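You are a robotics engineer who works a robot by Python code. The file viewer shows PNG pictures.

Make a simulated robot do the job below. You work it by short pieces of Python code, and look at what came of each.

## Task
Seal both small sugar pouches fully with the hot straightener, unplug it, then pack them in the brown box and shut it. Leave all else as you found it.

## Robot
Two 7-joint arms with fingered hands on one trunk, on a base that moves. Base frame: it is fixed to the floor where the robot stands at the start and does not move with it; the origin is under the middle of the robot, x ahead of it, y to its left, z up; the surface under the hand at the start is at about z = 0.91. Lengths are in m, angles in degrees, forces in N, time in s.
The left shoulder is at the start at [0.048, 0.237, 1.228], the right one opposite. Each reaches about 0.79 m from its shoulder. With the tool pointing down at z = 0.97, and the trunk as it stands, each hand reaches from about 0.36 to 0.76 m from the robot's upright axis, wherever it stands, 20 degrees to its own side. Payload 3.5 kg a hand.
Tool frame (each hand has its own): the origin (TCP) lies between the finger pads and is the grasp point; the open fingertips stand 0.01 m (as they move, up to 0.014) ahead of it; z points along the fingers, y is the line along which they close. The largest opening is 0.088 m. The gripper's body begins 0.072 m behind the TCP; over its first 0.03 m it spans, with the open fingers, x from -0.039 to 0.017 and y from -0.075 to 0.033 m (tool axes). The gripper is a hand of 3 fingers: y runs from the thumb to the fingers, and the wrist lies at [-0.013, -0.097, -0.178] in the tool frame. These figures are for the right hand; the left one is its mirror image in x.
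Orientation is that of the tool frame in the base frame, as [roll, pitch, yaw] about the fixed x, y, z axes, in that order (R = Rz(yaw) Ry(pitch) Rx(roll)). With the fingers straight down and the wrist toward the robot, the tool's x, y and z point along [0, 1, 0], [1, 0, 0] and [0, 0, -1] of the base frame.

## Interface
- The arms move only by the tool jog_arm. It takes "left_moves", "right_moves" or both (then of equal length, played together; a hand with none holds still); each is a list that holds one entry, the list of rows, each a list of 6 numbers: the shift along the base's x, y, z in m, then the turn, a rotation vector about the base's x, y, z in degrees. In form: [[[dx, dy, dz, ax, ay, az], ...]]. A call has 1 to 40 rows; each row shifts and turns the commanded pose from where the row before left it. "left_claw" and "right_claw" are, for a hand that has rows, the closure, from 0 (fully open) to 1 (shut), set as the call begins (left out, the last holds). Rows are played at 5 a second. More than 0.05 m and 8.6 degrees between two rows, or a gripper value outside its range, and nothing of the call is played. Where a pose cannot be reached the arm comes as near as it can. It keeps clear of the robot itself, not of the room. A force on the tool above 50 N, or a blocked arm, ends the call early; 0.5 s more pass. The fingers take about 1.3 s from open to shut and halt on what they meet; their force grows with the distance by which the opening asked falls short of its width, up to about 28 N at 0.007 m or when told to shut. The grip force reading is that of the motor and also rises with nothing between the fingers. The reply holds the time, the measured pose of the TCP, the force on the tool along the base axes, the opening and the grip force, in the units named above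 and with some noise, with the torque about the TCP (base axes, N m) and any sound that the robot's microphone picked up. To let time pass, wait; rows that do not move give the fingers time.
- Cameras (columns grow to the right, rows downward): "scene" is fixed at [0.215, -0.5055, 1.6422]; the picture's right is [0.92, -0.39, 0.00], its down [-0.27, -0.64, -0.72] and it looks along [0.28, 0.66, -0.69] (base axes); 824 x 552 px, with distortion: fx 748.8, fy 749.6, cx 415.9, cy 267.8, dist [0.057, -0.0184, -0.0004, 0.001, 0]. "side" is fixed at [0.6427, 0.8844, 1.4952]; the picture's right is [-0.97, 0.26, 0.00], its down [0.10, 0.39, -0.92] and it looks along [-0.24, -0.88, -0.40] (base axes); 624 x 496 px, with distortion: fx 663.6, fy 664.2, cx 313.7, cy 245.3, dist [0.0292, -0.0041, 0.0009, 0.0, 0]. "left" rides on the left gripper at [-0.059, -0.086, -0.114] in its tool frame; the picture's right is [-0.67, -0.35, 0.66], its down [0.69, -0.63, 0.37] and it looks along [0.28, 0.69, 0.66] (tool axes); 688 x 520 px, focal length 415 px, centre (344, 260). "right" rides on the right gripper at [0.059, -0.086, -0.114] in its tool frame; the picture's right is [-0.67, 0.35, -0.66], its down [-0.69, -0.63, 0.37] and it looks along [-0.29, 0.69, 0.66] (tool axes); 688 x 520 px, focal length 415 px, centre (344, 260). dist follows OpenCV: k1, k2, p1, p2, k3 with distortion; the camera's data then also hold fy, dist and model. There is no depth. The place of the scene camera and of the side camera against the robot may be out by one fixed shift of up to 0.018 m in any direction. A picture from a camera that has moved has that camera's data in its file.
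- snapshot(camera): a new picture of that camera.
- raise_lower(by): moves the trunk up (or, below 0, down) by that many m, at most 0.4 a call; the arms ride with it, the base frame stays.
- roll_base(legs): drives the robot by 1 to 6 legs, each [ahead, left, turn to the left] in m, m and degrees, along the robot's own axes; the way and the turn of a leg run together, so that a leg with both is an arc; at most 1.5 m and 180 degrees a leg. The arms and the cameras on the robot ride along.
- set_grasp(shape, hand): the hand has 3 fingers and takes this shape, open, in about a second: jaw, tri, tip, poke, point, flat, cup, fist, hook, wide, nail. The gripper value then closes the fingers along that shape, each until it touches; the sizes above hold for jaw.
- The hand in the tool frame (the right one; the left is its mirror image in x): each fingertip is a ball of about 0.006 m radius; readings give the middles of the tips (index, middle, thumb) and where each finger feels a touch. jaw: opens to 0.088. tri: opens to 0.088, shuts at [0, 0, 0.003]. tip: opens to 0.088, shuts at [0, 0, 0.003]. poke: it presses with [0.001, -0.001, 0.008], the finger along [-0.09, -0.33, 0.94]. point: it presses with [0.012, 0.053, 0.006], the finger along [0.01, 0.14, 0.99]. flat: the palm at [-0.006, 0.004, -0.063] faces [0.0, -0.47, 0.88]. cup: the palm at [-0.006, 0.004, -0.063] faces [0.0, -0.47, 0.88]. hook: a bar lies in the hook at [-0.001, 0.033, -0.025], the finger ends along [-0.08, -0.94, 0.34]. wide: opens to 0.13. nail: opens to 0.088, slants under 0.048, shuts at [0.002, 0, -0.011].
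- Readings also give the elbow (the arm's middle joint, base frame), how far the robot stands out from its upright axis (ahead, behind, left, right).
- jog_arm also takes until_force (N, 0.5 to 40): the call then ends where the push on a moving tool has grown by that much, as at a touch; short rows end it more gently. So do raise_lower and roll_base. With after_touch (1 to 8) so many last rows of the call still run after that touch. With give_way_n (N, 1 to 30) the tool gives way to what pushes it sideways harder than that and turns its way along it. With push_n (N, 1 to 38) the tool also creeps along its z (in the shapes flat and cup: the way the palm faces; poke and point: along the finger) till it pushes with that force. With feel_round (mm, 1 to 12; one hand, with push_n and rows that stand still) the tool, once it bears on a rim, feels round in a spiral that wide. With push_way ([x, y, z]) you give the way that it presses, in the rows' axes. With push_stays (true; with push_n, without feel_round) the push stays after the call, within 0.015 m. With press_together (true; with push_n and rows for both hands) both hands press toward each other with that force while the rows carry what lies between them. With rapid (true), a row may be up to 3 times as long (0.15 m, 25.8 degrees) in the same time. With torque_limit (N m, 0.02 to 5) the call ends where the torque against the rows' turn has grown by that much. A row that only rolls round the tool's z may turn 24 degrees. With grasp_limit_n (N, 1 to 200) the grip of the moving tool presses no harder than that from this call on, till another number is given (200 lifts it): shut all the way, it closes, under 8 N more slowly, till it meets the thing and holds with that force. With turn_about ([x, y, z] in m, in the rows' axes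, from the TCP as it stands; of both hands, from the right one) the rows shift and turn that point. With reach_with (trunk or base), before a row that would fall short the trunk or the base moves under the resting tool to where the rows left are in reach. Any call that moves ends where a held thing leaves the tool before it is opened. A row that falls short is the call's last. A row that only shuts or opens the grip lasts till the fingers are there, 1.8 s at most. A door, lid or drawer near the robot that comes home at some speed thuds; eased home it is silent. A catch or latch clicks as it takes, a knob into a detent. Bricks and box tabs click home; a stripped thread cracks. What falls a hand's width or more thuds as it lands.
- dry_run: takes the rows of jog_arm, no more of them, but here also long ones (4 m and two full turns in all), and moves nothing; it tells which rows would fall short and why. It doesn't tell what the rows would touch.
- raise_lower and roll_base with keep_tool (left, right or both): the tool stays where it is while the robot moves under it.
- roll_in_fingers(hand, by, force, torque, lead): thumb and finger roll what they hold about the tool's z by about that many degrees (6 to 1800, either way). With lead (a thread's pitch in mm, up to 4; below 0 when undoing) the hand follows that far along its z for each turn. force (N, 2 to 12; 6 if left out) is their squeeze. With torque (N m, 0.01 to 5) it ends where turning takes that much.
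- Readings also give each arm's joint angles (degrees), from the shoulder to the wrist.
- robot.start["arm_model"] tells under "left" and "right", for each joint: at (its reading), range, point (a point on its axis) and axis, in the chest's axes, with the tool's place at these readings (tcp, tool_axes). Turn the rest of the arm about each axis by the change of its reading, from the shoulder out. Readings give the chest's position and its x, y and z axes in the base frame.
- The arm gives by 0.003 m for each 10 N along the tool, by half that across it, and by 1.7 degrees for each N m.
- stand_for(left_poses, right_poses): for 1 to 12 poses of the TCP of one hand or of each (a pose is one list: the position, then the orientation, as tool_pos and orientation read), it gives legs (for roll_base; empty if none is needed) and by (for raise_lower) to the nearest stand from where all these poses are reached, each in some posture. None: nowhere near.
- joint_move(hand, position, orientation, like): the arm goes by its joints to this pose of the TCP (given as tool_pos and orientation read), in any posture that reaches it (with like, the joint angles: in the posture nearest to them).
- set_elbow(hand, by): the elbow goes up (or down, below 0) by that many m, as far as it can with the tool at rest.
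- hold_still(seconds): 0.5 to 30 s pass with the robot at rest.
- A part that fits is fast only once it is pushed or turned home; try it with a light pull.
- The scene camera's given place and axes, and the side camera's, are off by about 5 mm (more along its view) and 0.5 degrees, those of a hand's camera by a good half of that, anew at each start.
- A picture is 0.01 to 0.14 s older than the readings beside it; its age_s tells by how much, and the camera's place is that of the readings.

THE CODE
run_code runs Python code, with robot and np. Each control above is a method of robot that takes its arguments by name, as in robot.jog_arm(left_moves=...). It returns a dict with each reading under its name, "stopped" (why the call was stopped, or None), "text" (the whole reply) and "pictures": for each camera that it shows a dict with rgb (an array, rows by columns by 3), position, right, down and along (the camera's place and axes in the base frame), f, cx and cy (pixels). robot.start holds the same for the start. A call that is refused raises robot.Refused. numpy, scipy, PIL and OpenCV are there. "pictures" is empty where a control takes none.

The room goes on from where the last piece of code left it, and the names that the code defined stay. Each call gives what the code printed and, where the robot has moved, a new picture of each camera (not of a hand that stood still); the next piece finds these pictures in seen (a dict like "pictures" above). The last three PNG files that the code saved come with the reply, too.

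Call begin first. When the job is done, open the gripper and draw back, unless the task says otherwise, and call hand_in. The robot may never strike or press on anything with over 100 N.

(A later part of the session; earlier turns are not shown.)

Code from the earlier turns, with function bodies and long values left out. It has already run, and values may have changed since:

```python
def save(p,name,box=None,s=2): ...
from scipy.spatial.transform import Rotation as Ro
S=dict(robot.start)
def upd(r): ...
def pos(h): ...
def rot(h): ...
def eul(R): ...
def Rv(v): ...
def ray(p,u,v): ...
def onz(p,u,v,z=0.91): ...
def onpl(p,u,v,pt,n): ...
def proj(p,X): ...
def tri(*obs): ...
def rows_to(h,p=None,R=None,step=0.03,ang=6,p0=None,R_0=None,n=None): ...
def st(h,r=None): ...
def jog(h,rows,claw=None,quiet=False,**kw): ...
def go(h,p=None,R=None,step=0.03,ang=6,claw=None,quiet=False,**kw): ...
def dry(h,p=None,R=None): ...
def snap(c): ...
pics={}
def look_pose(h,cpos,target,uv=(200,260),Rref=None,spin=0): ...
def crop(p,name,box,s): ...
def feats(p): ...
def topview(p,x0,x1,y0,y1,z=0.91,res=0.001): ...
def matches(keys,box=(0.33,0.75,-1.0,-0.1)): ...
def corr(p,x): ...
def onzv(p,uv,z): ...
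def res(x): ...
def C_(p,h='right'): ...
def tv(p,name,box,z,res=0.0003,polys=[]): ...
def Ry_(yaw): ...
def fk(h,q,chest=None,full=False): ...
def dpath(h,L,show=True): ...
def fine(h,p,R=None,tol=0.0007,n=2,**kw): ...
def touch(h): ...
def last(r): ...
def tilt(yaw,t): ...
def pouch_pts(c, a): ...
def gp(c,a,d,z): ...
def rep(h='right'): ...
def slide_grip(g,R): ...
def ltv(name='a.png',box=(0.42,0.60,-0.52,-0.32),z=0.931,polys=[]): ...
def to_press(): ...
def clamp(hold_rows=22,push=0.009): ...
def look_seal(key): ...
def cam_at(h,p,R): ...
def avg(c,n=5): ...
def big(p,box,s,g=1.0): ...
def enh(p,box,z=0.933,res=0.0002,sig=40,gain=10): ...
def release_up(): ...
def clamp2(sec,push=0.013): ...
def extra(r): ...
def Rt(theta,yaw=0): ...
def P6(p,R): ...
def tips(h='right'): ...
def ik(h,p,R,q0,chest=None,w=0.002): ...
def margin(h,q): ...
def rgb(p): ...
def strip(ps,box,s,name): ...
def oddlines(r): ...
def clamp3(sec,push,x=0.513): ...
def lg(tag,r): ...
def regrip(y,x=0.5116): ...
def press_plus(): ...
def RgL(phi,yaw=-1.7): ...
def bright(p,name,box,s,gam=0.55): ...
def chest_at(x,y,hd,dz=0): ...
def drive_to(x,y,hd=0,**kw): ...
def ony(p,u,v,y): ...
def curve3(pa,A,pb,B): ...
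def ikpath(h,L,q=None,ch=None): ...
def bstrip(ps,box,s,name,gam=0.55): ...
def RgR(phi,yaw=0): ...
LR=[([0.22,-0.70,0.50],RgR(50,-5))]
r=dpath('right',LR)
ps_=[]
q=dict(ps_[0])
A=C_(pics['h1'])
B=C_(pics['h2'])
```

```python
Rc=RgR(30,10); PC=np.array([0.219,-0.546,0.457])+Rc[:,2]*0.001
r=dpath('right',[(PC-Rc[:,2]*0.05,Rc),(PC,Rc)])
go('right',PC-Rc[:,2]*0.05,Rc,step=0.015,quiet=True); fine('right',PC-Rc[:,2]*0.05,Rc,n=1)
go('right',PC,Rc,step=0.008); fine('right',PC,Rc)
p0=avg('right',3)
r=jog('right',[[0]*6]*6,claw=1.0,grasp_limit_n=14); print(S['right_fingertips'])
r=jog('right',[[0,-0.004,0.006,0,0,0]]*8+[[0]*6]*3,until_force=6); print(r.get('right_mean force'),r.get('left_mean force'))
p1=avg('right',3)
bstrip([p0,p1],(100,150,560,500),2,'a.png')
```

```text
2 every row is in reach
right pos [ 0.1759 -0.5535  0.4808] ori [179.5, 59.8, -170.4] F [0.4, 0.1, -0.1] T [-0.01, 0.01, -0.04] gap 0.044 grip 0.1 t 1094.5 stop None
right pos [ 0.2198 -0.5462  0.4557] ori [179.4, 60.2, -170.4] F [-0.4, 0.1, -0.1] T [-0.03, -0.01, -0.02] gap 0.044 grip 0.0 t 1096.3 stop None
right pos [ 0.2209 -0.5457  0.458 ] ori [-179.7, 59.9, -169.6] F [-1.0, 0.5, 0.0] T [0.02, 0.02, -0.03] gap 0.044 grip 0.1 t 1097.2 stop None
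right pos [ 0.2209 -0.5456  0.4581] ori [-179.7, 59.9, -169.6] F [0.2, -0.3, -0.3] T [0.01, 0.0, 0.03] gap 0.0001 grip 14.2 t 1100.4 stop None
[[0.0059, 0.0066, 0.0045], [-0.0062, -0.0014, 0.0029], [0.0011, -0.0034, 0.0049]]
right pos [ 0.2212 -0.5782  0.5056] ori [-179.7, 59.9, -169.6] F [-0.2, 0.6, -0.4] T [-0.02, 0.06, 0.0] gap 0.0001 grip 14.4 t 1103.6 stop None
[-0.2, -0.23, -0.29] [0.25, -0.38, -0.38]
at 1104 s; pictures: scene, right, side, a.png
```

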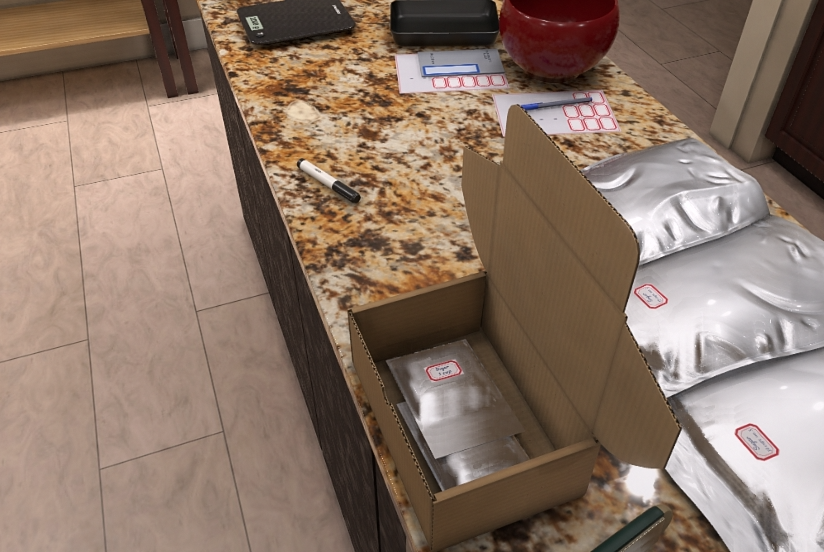

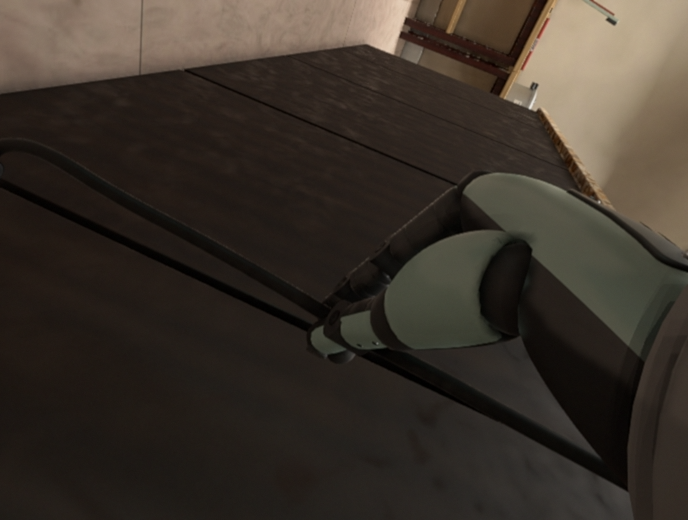

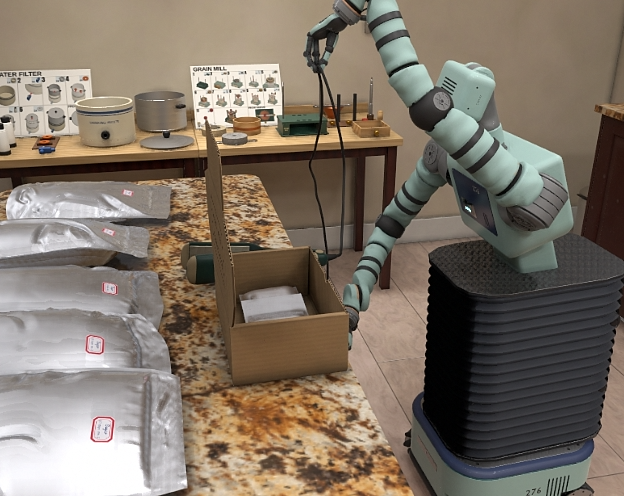

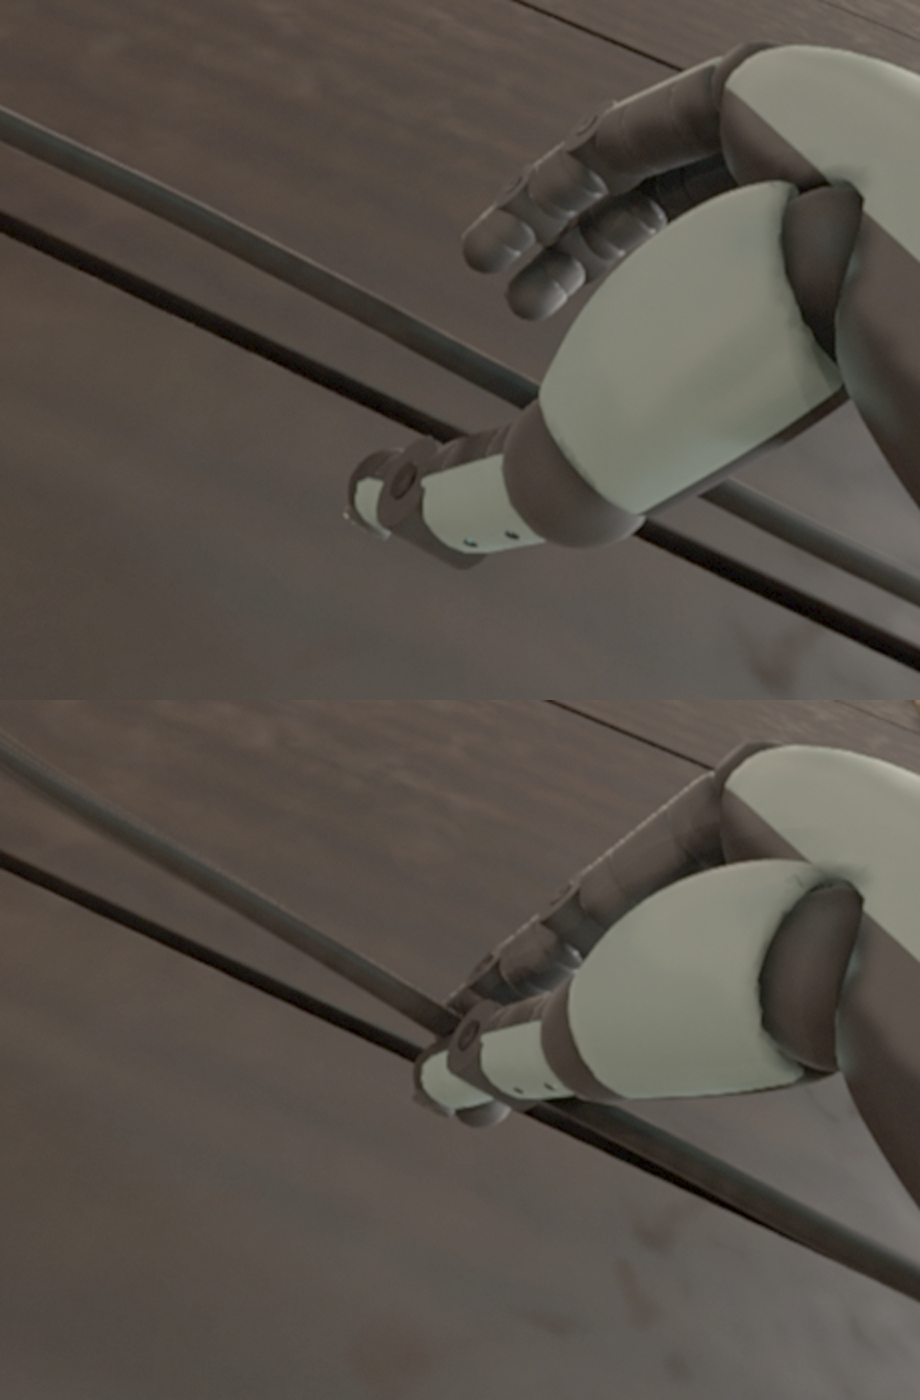

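```python
LR=[([0.22,-0.74,0.70],RgR(45,-5))]
r=dpath('right',LR)
go('right',*LR[0],step=0.012,ang=3)
r=upd(robot.raise_lower(by=0.22,keep_tool='left')); print(r['stopped']); st('left'); st('right')
LR=[([0.23,-0.82,1.15],RgR(55,-20)),([0.25,-0.86,1.38],RgR(55,-30))]
r=dpath('right',LR); ikpath('right',LR)
```

```text
2 every row is in reach
right pos [ 0.2176 -0.7417  0.6996] ori [-179.8, 45.2, 175.1] F [-0.6, 0.6, -0.5] T [0.01, -0.01, 0.07] gap 0.0001 grip 14.3 t 1110.7 stop None
None
left pos [ 0.2519 -0.5399  1.2692] ori [-179.9, -19.6, 44.8] F [0.5, 0.7, -0.5] T [-0.05, 0.02, 0.0] gap 0.0 grip 14.2 t 1114.8 stop None
right pos [ 0.2187 -0.7416  0.9187] ori [-179.8, 45.2, 175.1] F [-0.3, 0.5, -0.1] T [-0.06, 0.0, 0.04] gap 0.0001 grip 13.9 t 1114.8 stop None
4 every row is in reach
   [ 70.  89. -59. 108. 108. -48. -32.] 0.0 0.0 36 [-0.14 -1.02  1.3 ] [ 0.11 -0.88  1.3 ]
   [102.  81. -59.  79. 128. -88. -20.] 0.0 0.0 36 [-0.1  -0.98  1.37] [ 0.12 -0.9   1.53]
at 1115 s; pictures: scene, right, side
```

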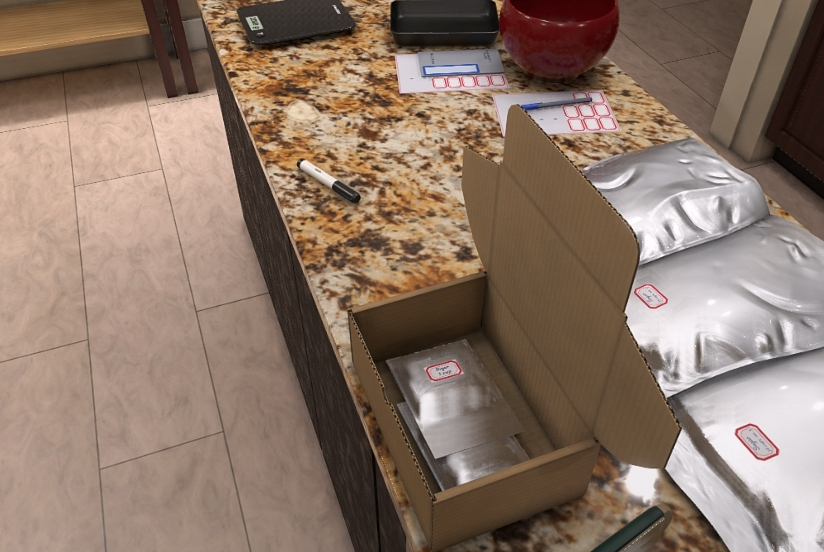

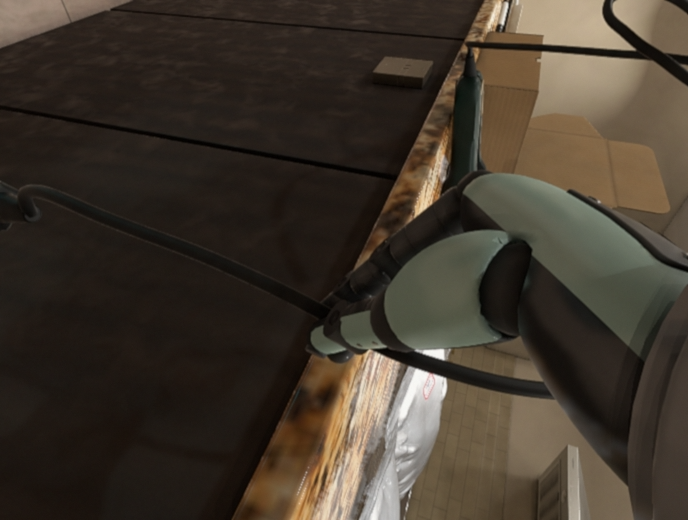

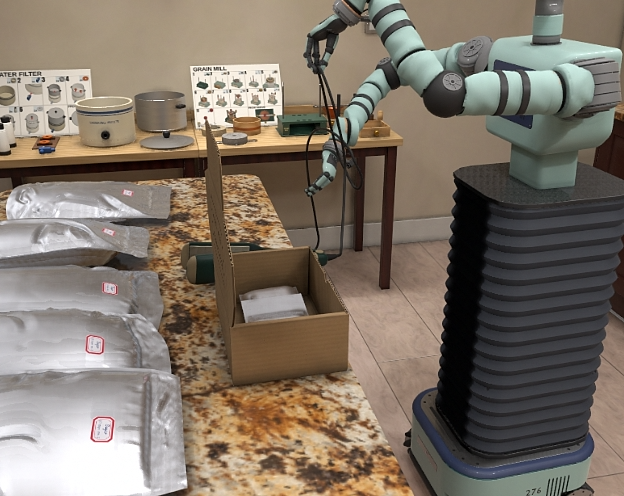

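```python
crop(avg('side',4),'a.png',(270,20,420,290),5)
save(snap('left'),'b.png')
```

```text
at 1117 s; pictures: a.png, b.png
```

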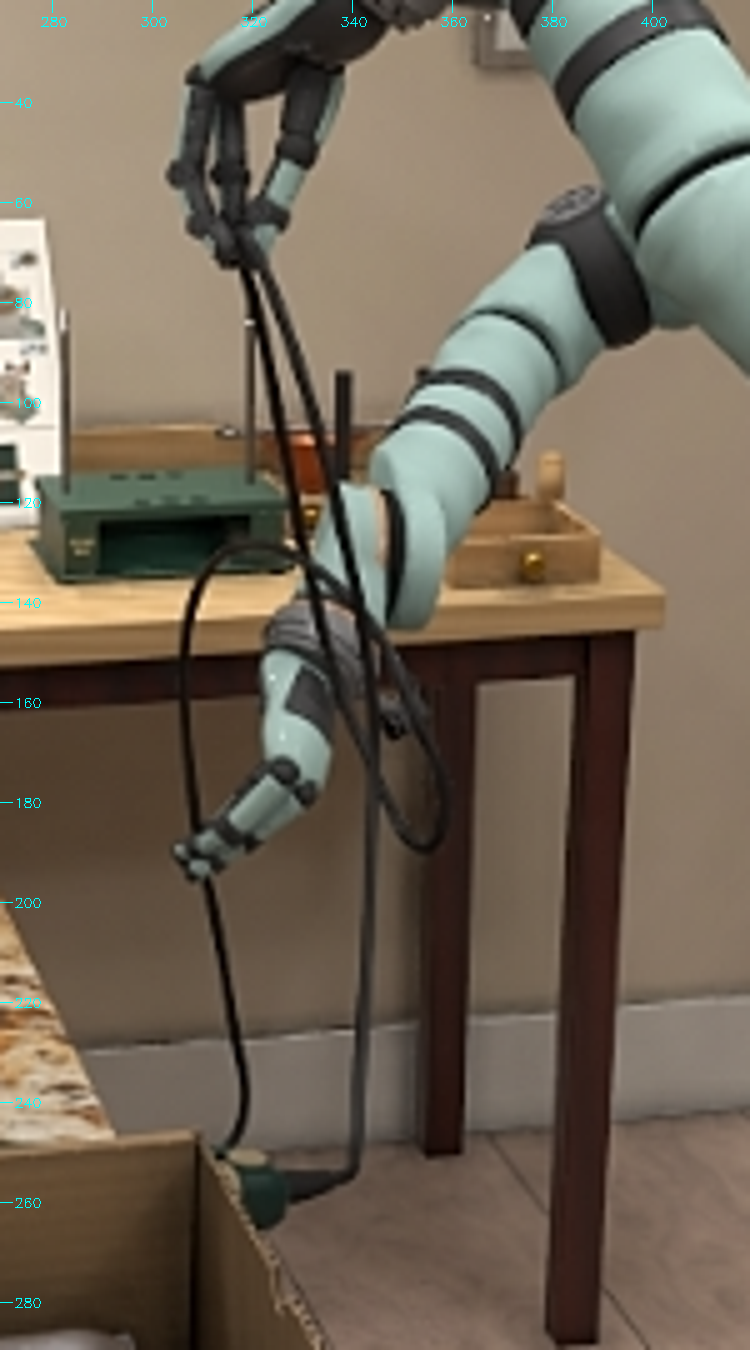

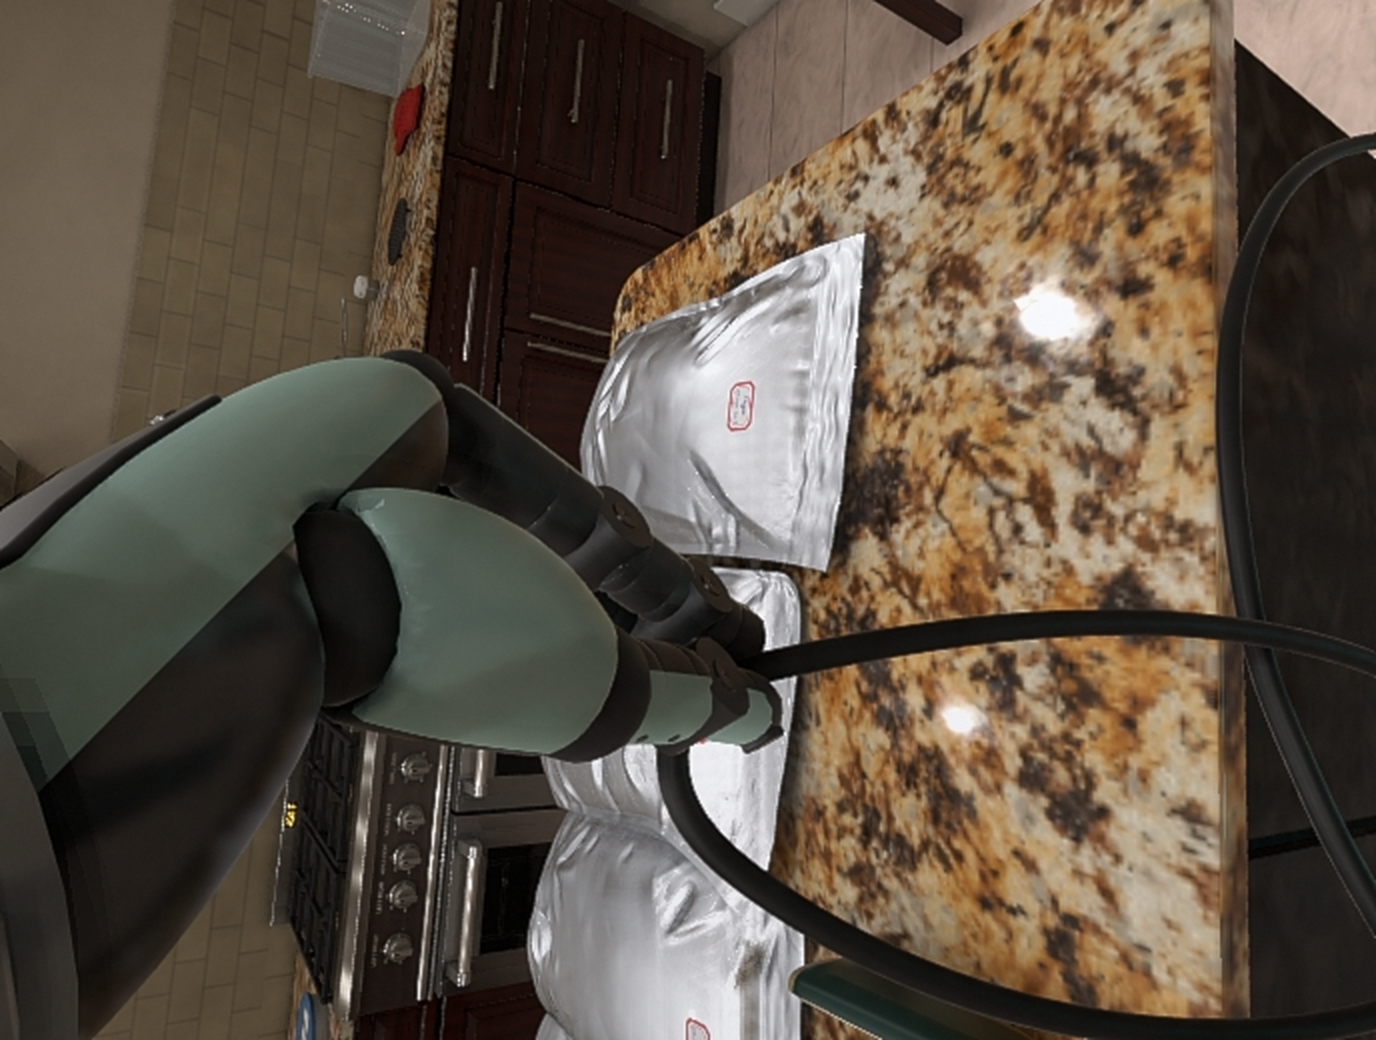

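```python
LR=[([0.23,-0.82,1.12],RgR(60,-25)),([0.26,-0.84,1.30],RgR(75,-50))]
r=dpath('right',LR)
for P_,R_ in LR: go('right',P_,R_,step=0.012,ang=3)
upd(robot.hold_still(seconds=2))
crop(avg('side',3),'a.png',(200,0,420,290),4)
```

```text
4 every row is in reach
right pos [ 0.2295 -0.8187  1.1192] ori [179.5, 29.8, 154.6] F [-0.2, 0.1, -1.0] T [-0.06, -0.01, -0.01] gap 0.0001 grip 13.8 t 1121.3 stop None
right pos [ 0.259  -0.841   1.3006] ori [179.9, 15.0, 130.1] F [0.7, 0.3, -1.1] T [-0.05, 0.01, -0.01] gap 0.0001 grip 13.7 t 1125.8 stop None
at 1128 s; pictures: scene, right, side, a.png
```

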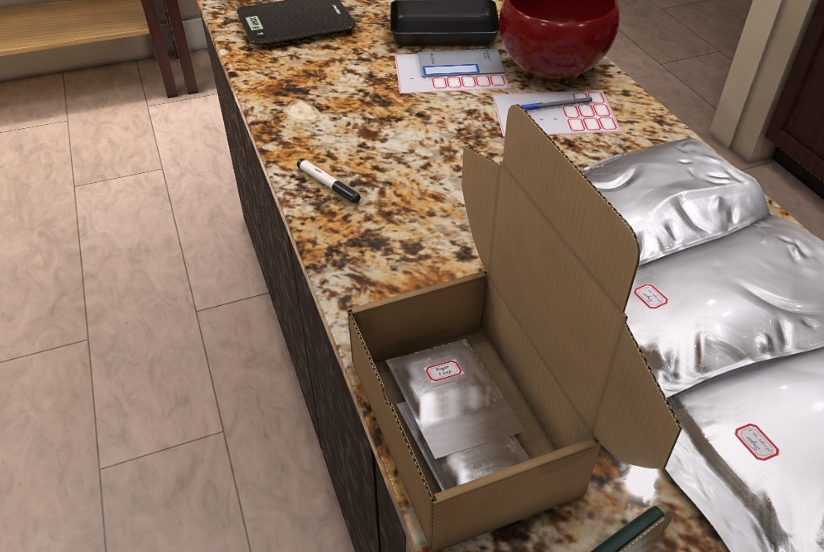

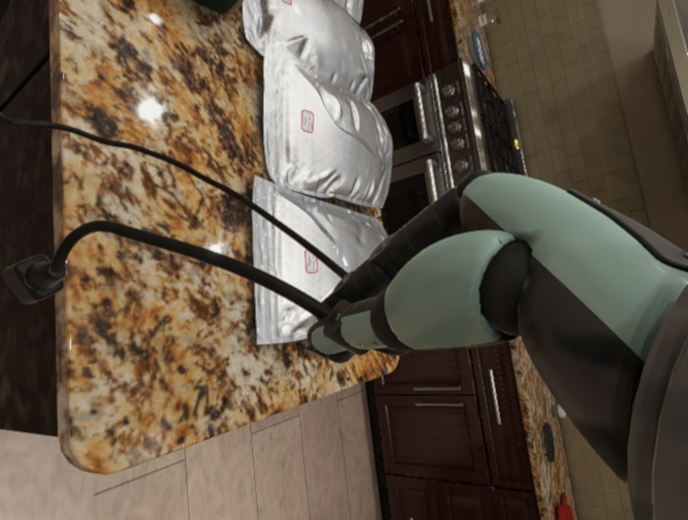

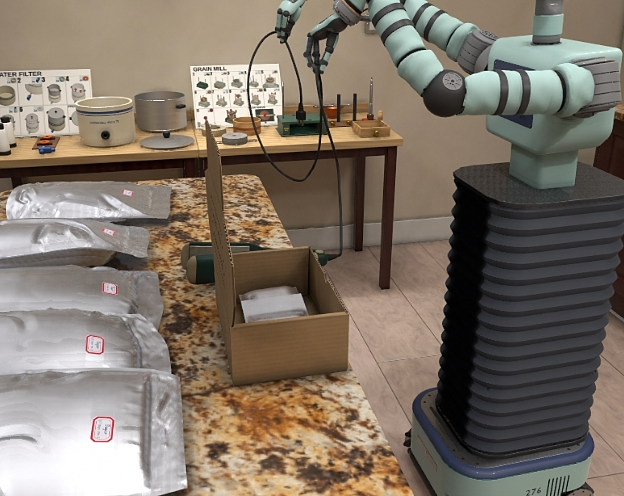

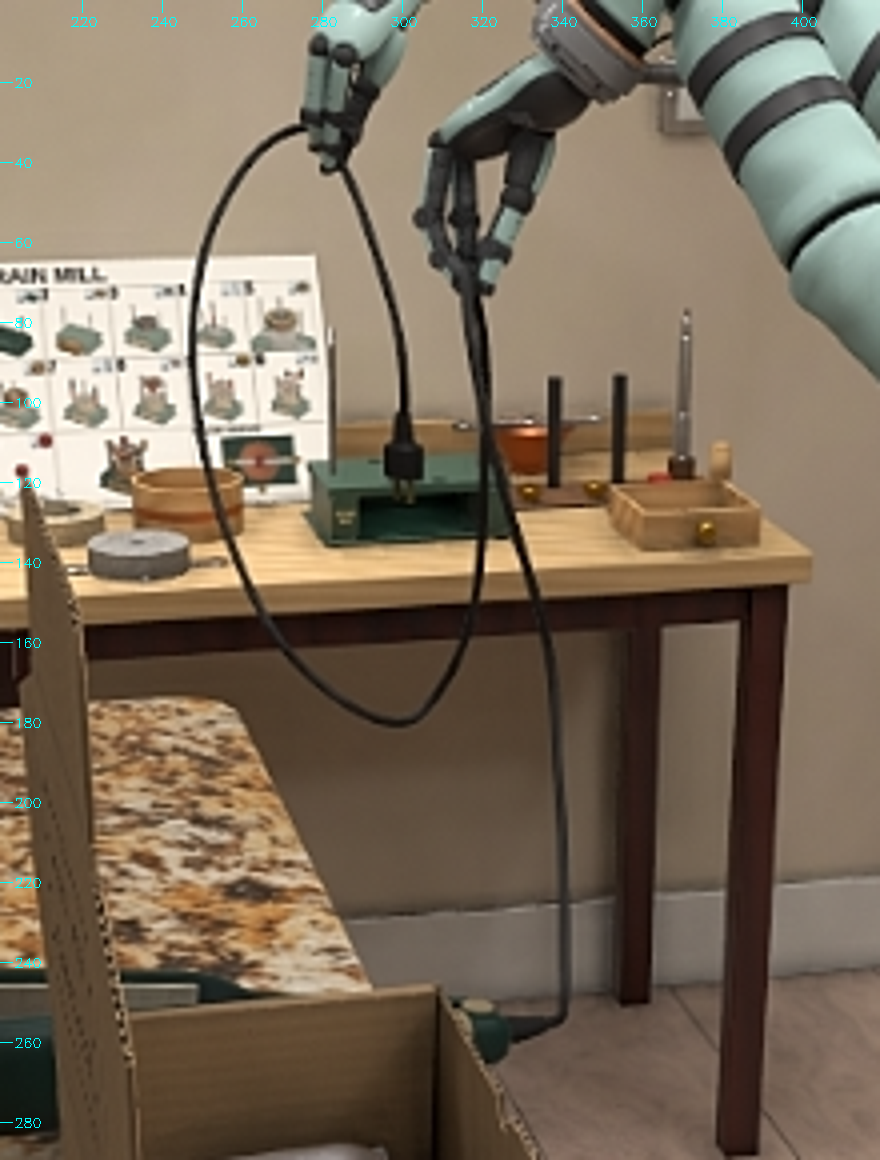

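```python
go('left',[0.27,-0.53,1.20],RgL(80,65),step=0.01,ang=3)
drive_to(-0.12,-0.52); st('left'); st('right')
upd(robot.hold_still(seconds=1))
crop(avg('side',3),'a.png',(120,0,400,290),4)
```

```text
left pos [ 0.2714 -0.5307  1.1986] ori [180.0, -10.3, 65.2] F [-0.5, -0.1, -0.1] T [-0.02, -0.03, 0.02] gap 0.0 grip 13.8 t 1130.0 stop None
base [-0.118, -0.5269, 0.4] None []
left pos [ 0.4575 -0.5364  1.1974] ori [-179.9, -10.2, 65.6] F [0.5, 0.5, -0.5] T [-0.04, -0.01, 0.01] gap 0.0 grip 13.8 t 1132.2 stop None
right pos [ 0.4487 -0.8463  1.2994] ori [-179.9, 14.9, 130.5] F [0.9, 0.2, -1.9] T [0.01, 0.04, 0.04] gap 0.0001 grip 14.0 t 1132.2 stop None
at 1134 s; pictures: scene, right, left, side, a.png
```

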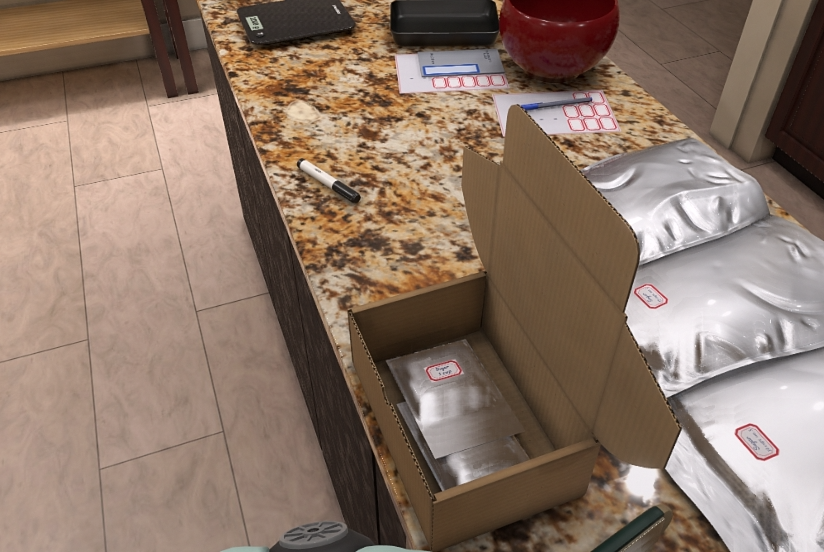

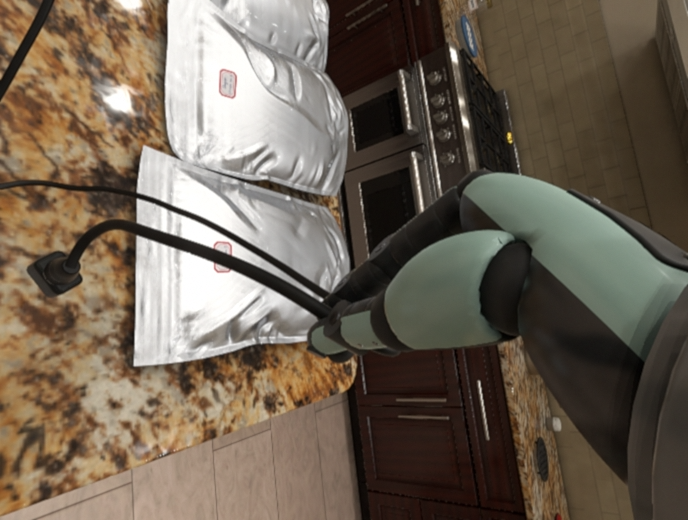

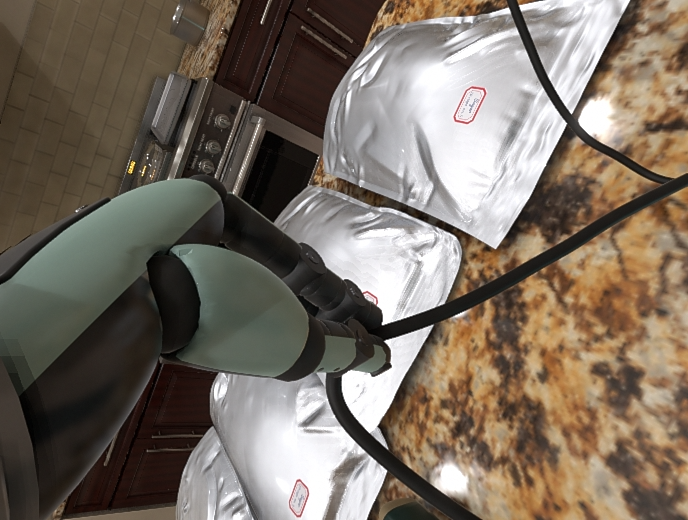

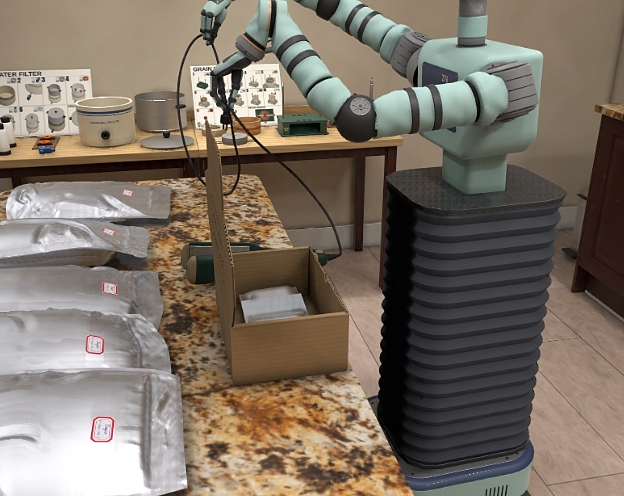

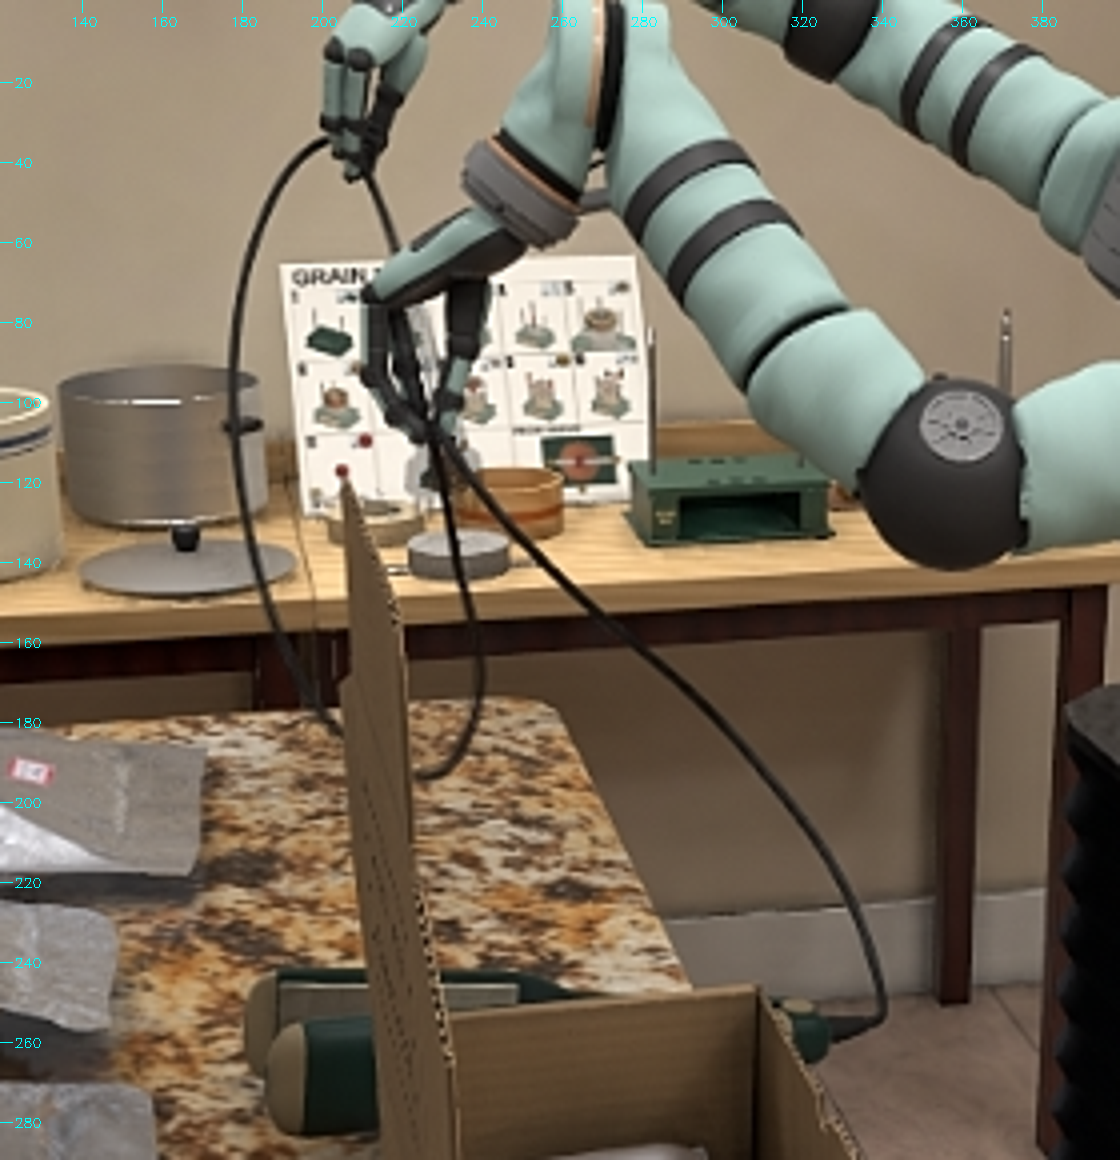

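```python
r=robot.hold_still(seconds=0.5)
print(r['text'])
import inspect
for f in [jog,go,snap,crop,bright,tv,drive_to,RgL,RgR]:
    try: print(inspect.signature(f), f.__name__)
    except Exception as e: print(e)
for c in ['scene','side','left','right']:
    p=snap(c); pics['n_'+c]=p
from PIL import Image
for c in ['scene','left','right']:
    Image.fromarray(pics['n_'+c]['rgb']).save(f'n_{c}.png')
```

```text
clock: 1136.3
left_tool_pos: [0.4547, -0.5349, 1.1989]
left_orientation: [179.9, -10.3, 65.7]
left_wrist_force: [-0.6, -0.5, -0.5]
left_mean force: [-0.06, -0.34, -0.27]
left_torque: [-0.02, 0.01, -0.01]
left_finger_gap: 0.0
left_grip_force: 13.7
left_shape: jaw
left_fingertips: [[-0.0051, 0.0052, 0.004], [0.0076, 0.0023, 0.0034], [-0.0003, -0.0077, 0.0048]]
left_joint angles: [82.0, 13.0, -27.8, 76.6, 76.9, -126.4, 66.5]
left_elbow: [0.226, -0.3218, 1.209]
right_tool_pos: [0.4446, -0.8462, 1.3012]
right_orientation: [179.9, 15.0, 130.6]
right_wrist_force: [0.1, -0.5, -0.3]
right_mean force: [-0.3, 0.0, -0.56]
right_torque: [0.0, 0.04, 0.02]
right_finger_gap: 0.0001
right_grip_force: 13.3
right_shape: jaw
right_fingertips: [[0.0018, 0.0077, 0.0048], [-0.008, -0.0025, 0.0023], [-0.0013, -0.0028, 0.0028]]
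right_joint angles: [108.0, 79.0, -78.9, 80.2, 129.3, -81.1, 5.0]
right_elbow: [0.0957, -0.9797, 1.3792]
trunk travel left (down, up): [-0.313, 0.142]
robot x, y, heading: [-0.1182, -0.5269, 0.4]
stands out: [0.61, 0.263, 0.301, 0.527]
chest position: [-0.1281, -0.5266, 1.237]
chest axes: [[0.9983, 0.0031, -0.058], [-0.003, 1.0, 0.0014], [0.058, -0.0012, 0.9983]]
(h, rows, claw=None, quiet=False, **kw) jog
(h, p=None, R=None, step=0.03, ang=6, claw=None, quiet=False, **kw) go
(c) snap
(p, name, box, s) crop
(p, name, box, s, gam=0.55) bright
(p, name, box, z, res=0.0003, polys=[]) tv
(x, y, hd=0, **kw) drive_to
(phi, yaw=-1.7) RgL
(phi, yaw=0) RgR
at 1137 s; pictures: scene, side, n_scene.png, n_left.png, n_right.png
```

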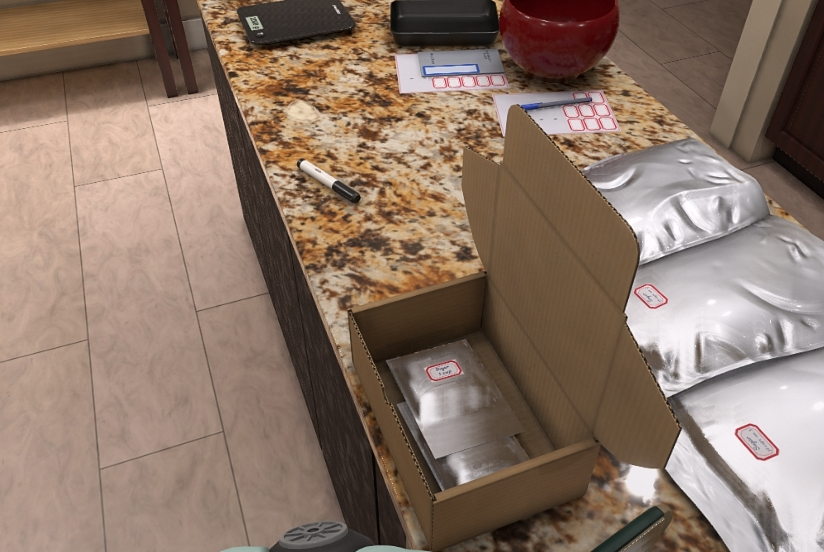

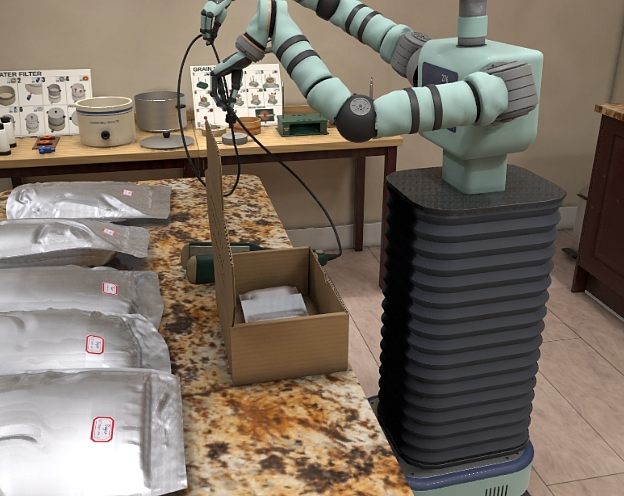

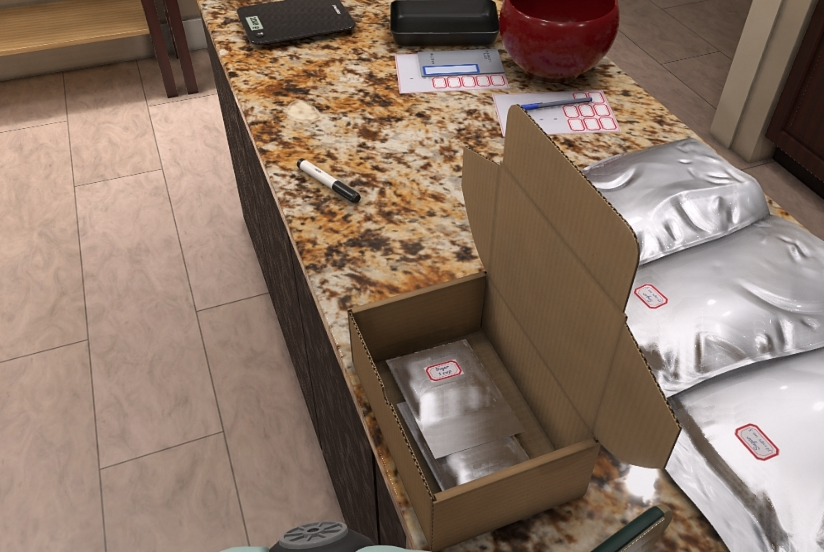

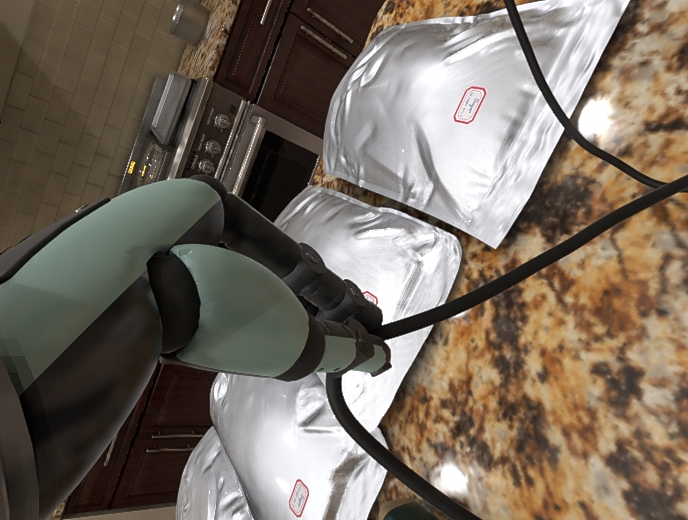

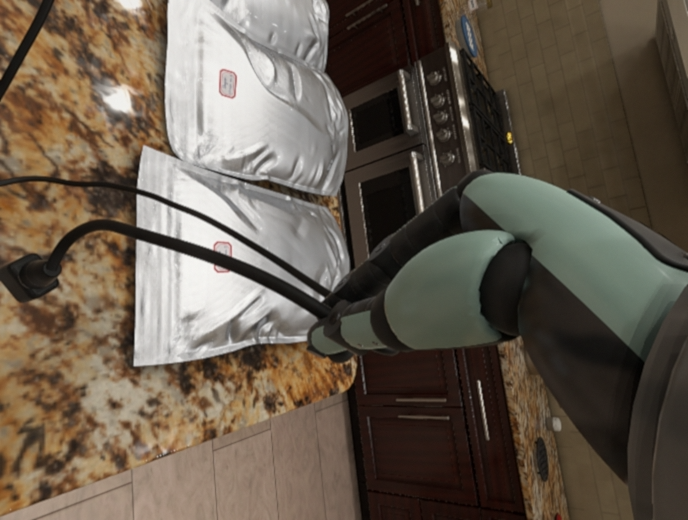

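```python
crop(pics['n_side'],'z1.png',(130,0,400,320),3)
```

```text
at 1137 s; pictures: z1.png
```

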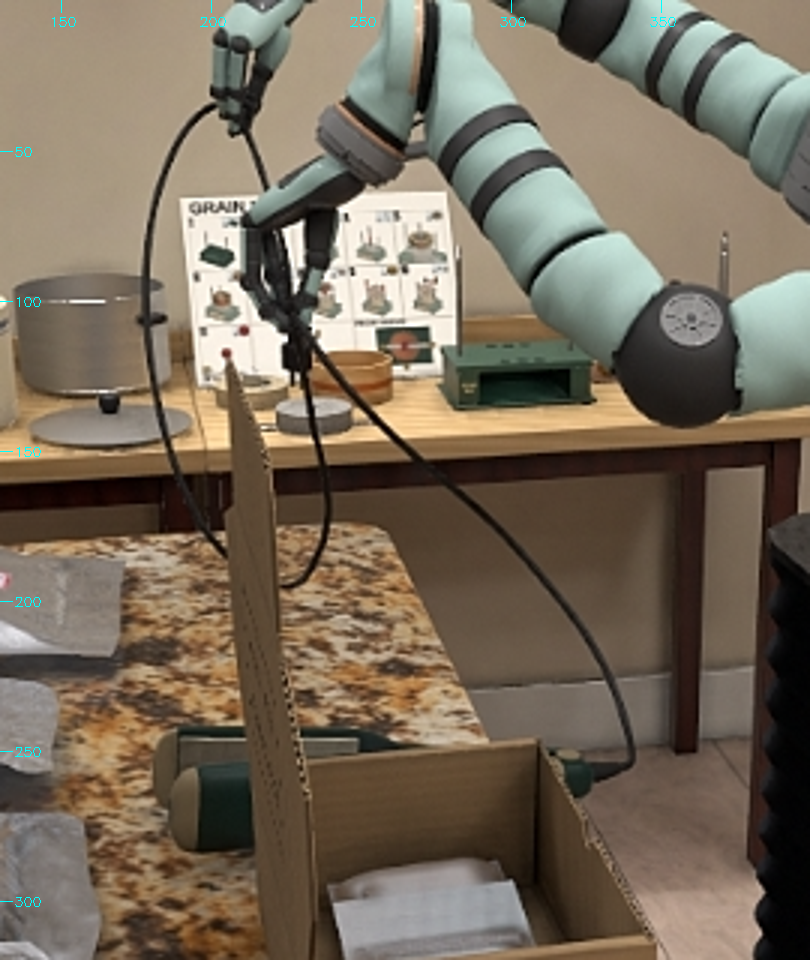

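```python
def both(pl,Rl,pr,Rr,step=0.015,ang=4,**kw):
    a=rows_to('left',pl,Rl,step,ang); b=rows_to('right',pr,Rr,step,ang)
    n=max(len(a),len(b))
    def res(h,p,R):
        d=(np.array(p)-pos(h))/n; w=np.degrees(Ro.from_matrix(R@rot(h).T).as_rotvec())/n
        return [list(map(float,np.r_[d,w]))]*n
    r=upd(robot.jog_arm(left_moves=[res('left',pl,Rl)],right_moves=[res('right',pr,Rr)],**kw)); st('left'); st('right'); print(r['stopped'],oddlines(r)); return r
upd(robot.hold_still(seconds=0.5))
dpath('left',[((0.46,-0.60,1.06),RgL(85,85)),((0.46,-0.62,0.93),RgL(88,100))])
dpath('right',[((0.52,-0.84,1.27),RgR(70,-60))])
r=both((0.46,-0.59,1.07),RgL(85,85),(0.51,-0.84,1.28),RgR(70,-60))
crop(snap('side'),'z1.png',(130,0,400,320),3)
```

```text
4 every row is in reach
1 every row is in reach
left pos [ 0.4606 -0.5921  1.0698] ori [-179.8, -5.0, 84.8] F [0.1, -0.5, 0.3] T [-0.03, 0.01, 0.06] gap 0.0 grip 13.8 t 1140.7 stop None
right pos [ 0.5105 -0.8397  1.2818] ori [179.9, 20.3, 119.7] F [-0.7, 0.9, -1.6] T [0.01, 0.01, 0.01] gap 0.0001 grip 13.7 t 1140.7 stop None
None []
at 1141 s; pictures: scene, right, left, side, z1.png
```

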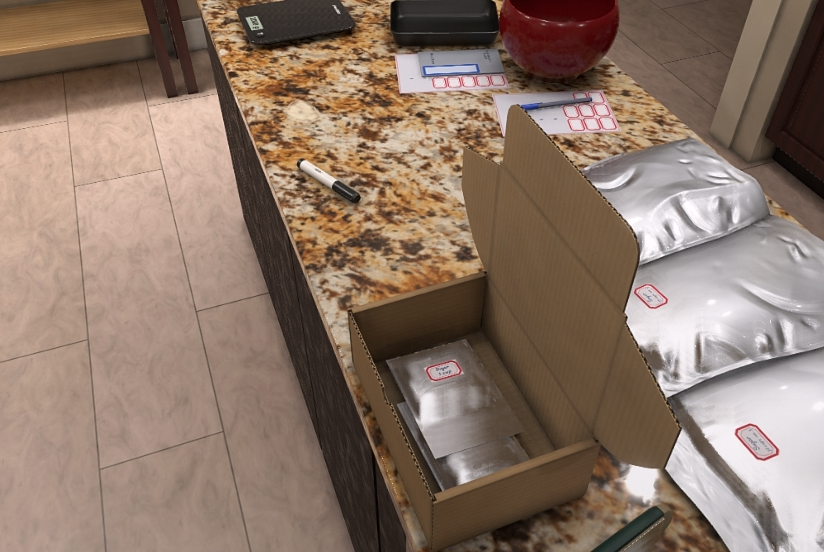

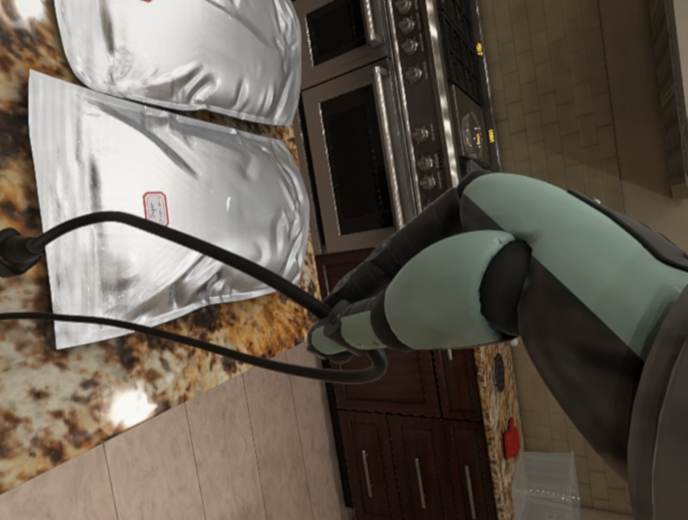

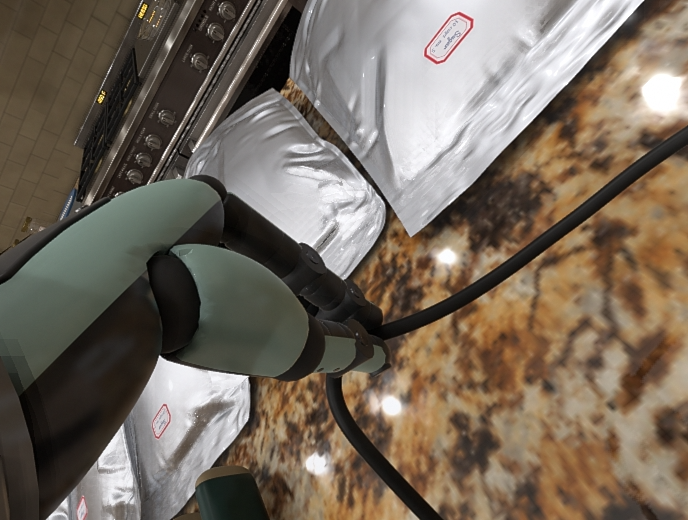

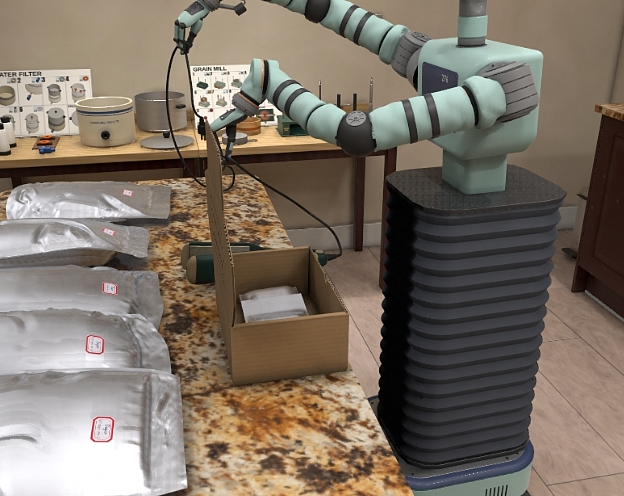

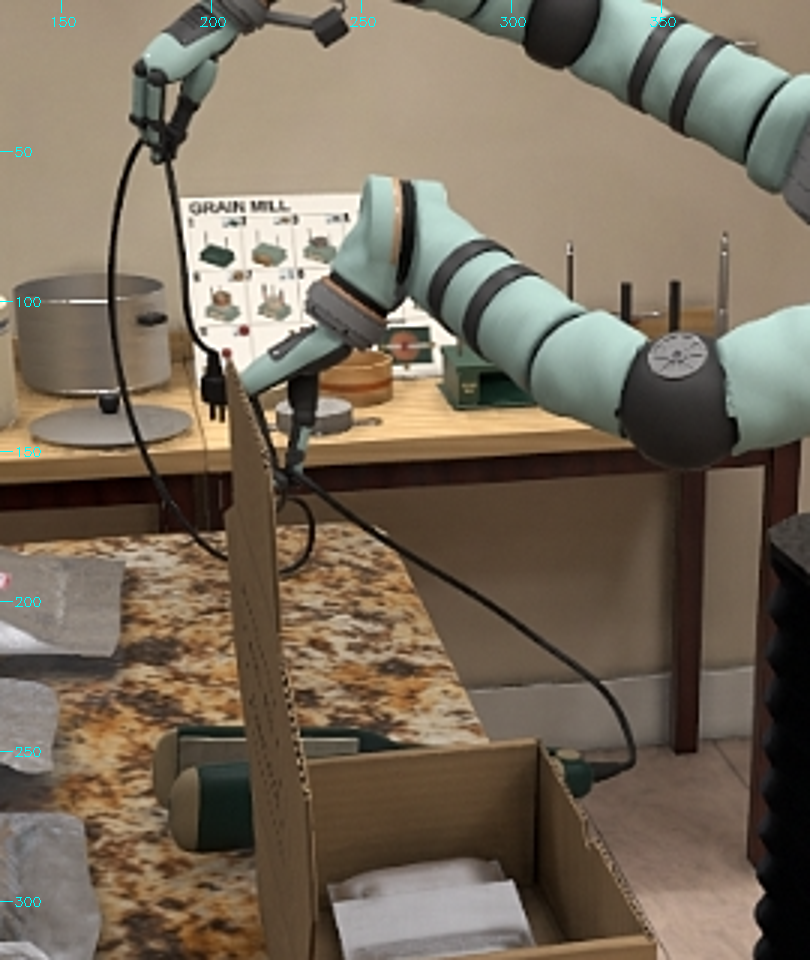

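```python
r=both((0.46,-0.595,0.945),RgL(88,98),(0.56,-0.79,1.25),RgR(65,-60))
crop(snap('side'),'z1.png',(130,0,400,320),3)
```

```text
left pos [ 0.4595 -0.594   0.9444] ori [179.6, -2.0, 98.0] F [0.2, 0.0, 0.7] T [-0.02, 0.0, 0.03] gap 0.0 grip 14.5 t 1144.2 stop None
right pos [ 0.5606 -0.7887  1.2469] ori [-179.7, 24.4, 120.0] F [-0.4, -0.2, -1.7] T [0.0, 0.04, -0.01] gap 0.0001 grip 14.0 t 1144.2 stop None
None []
at 1144 s; pictures: scene, right, left, side, z1.png
```

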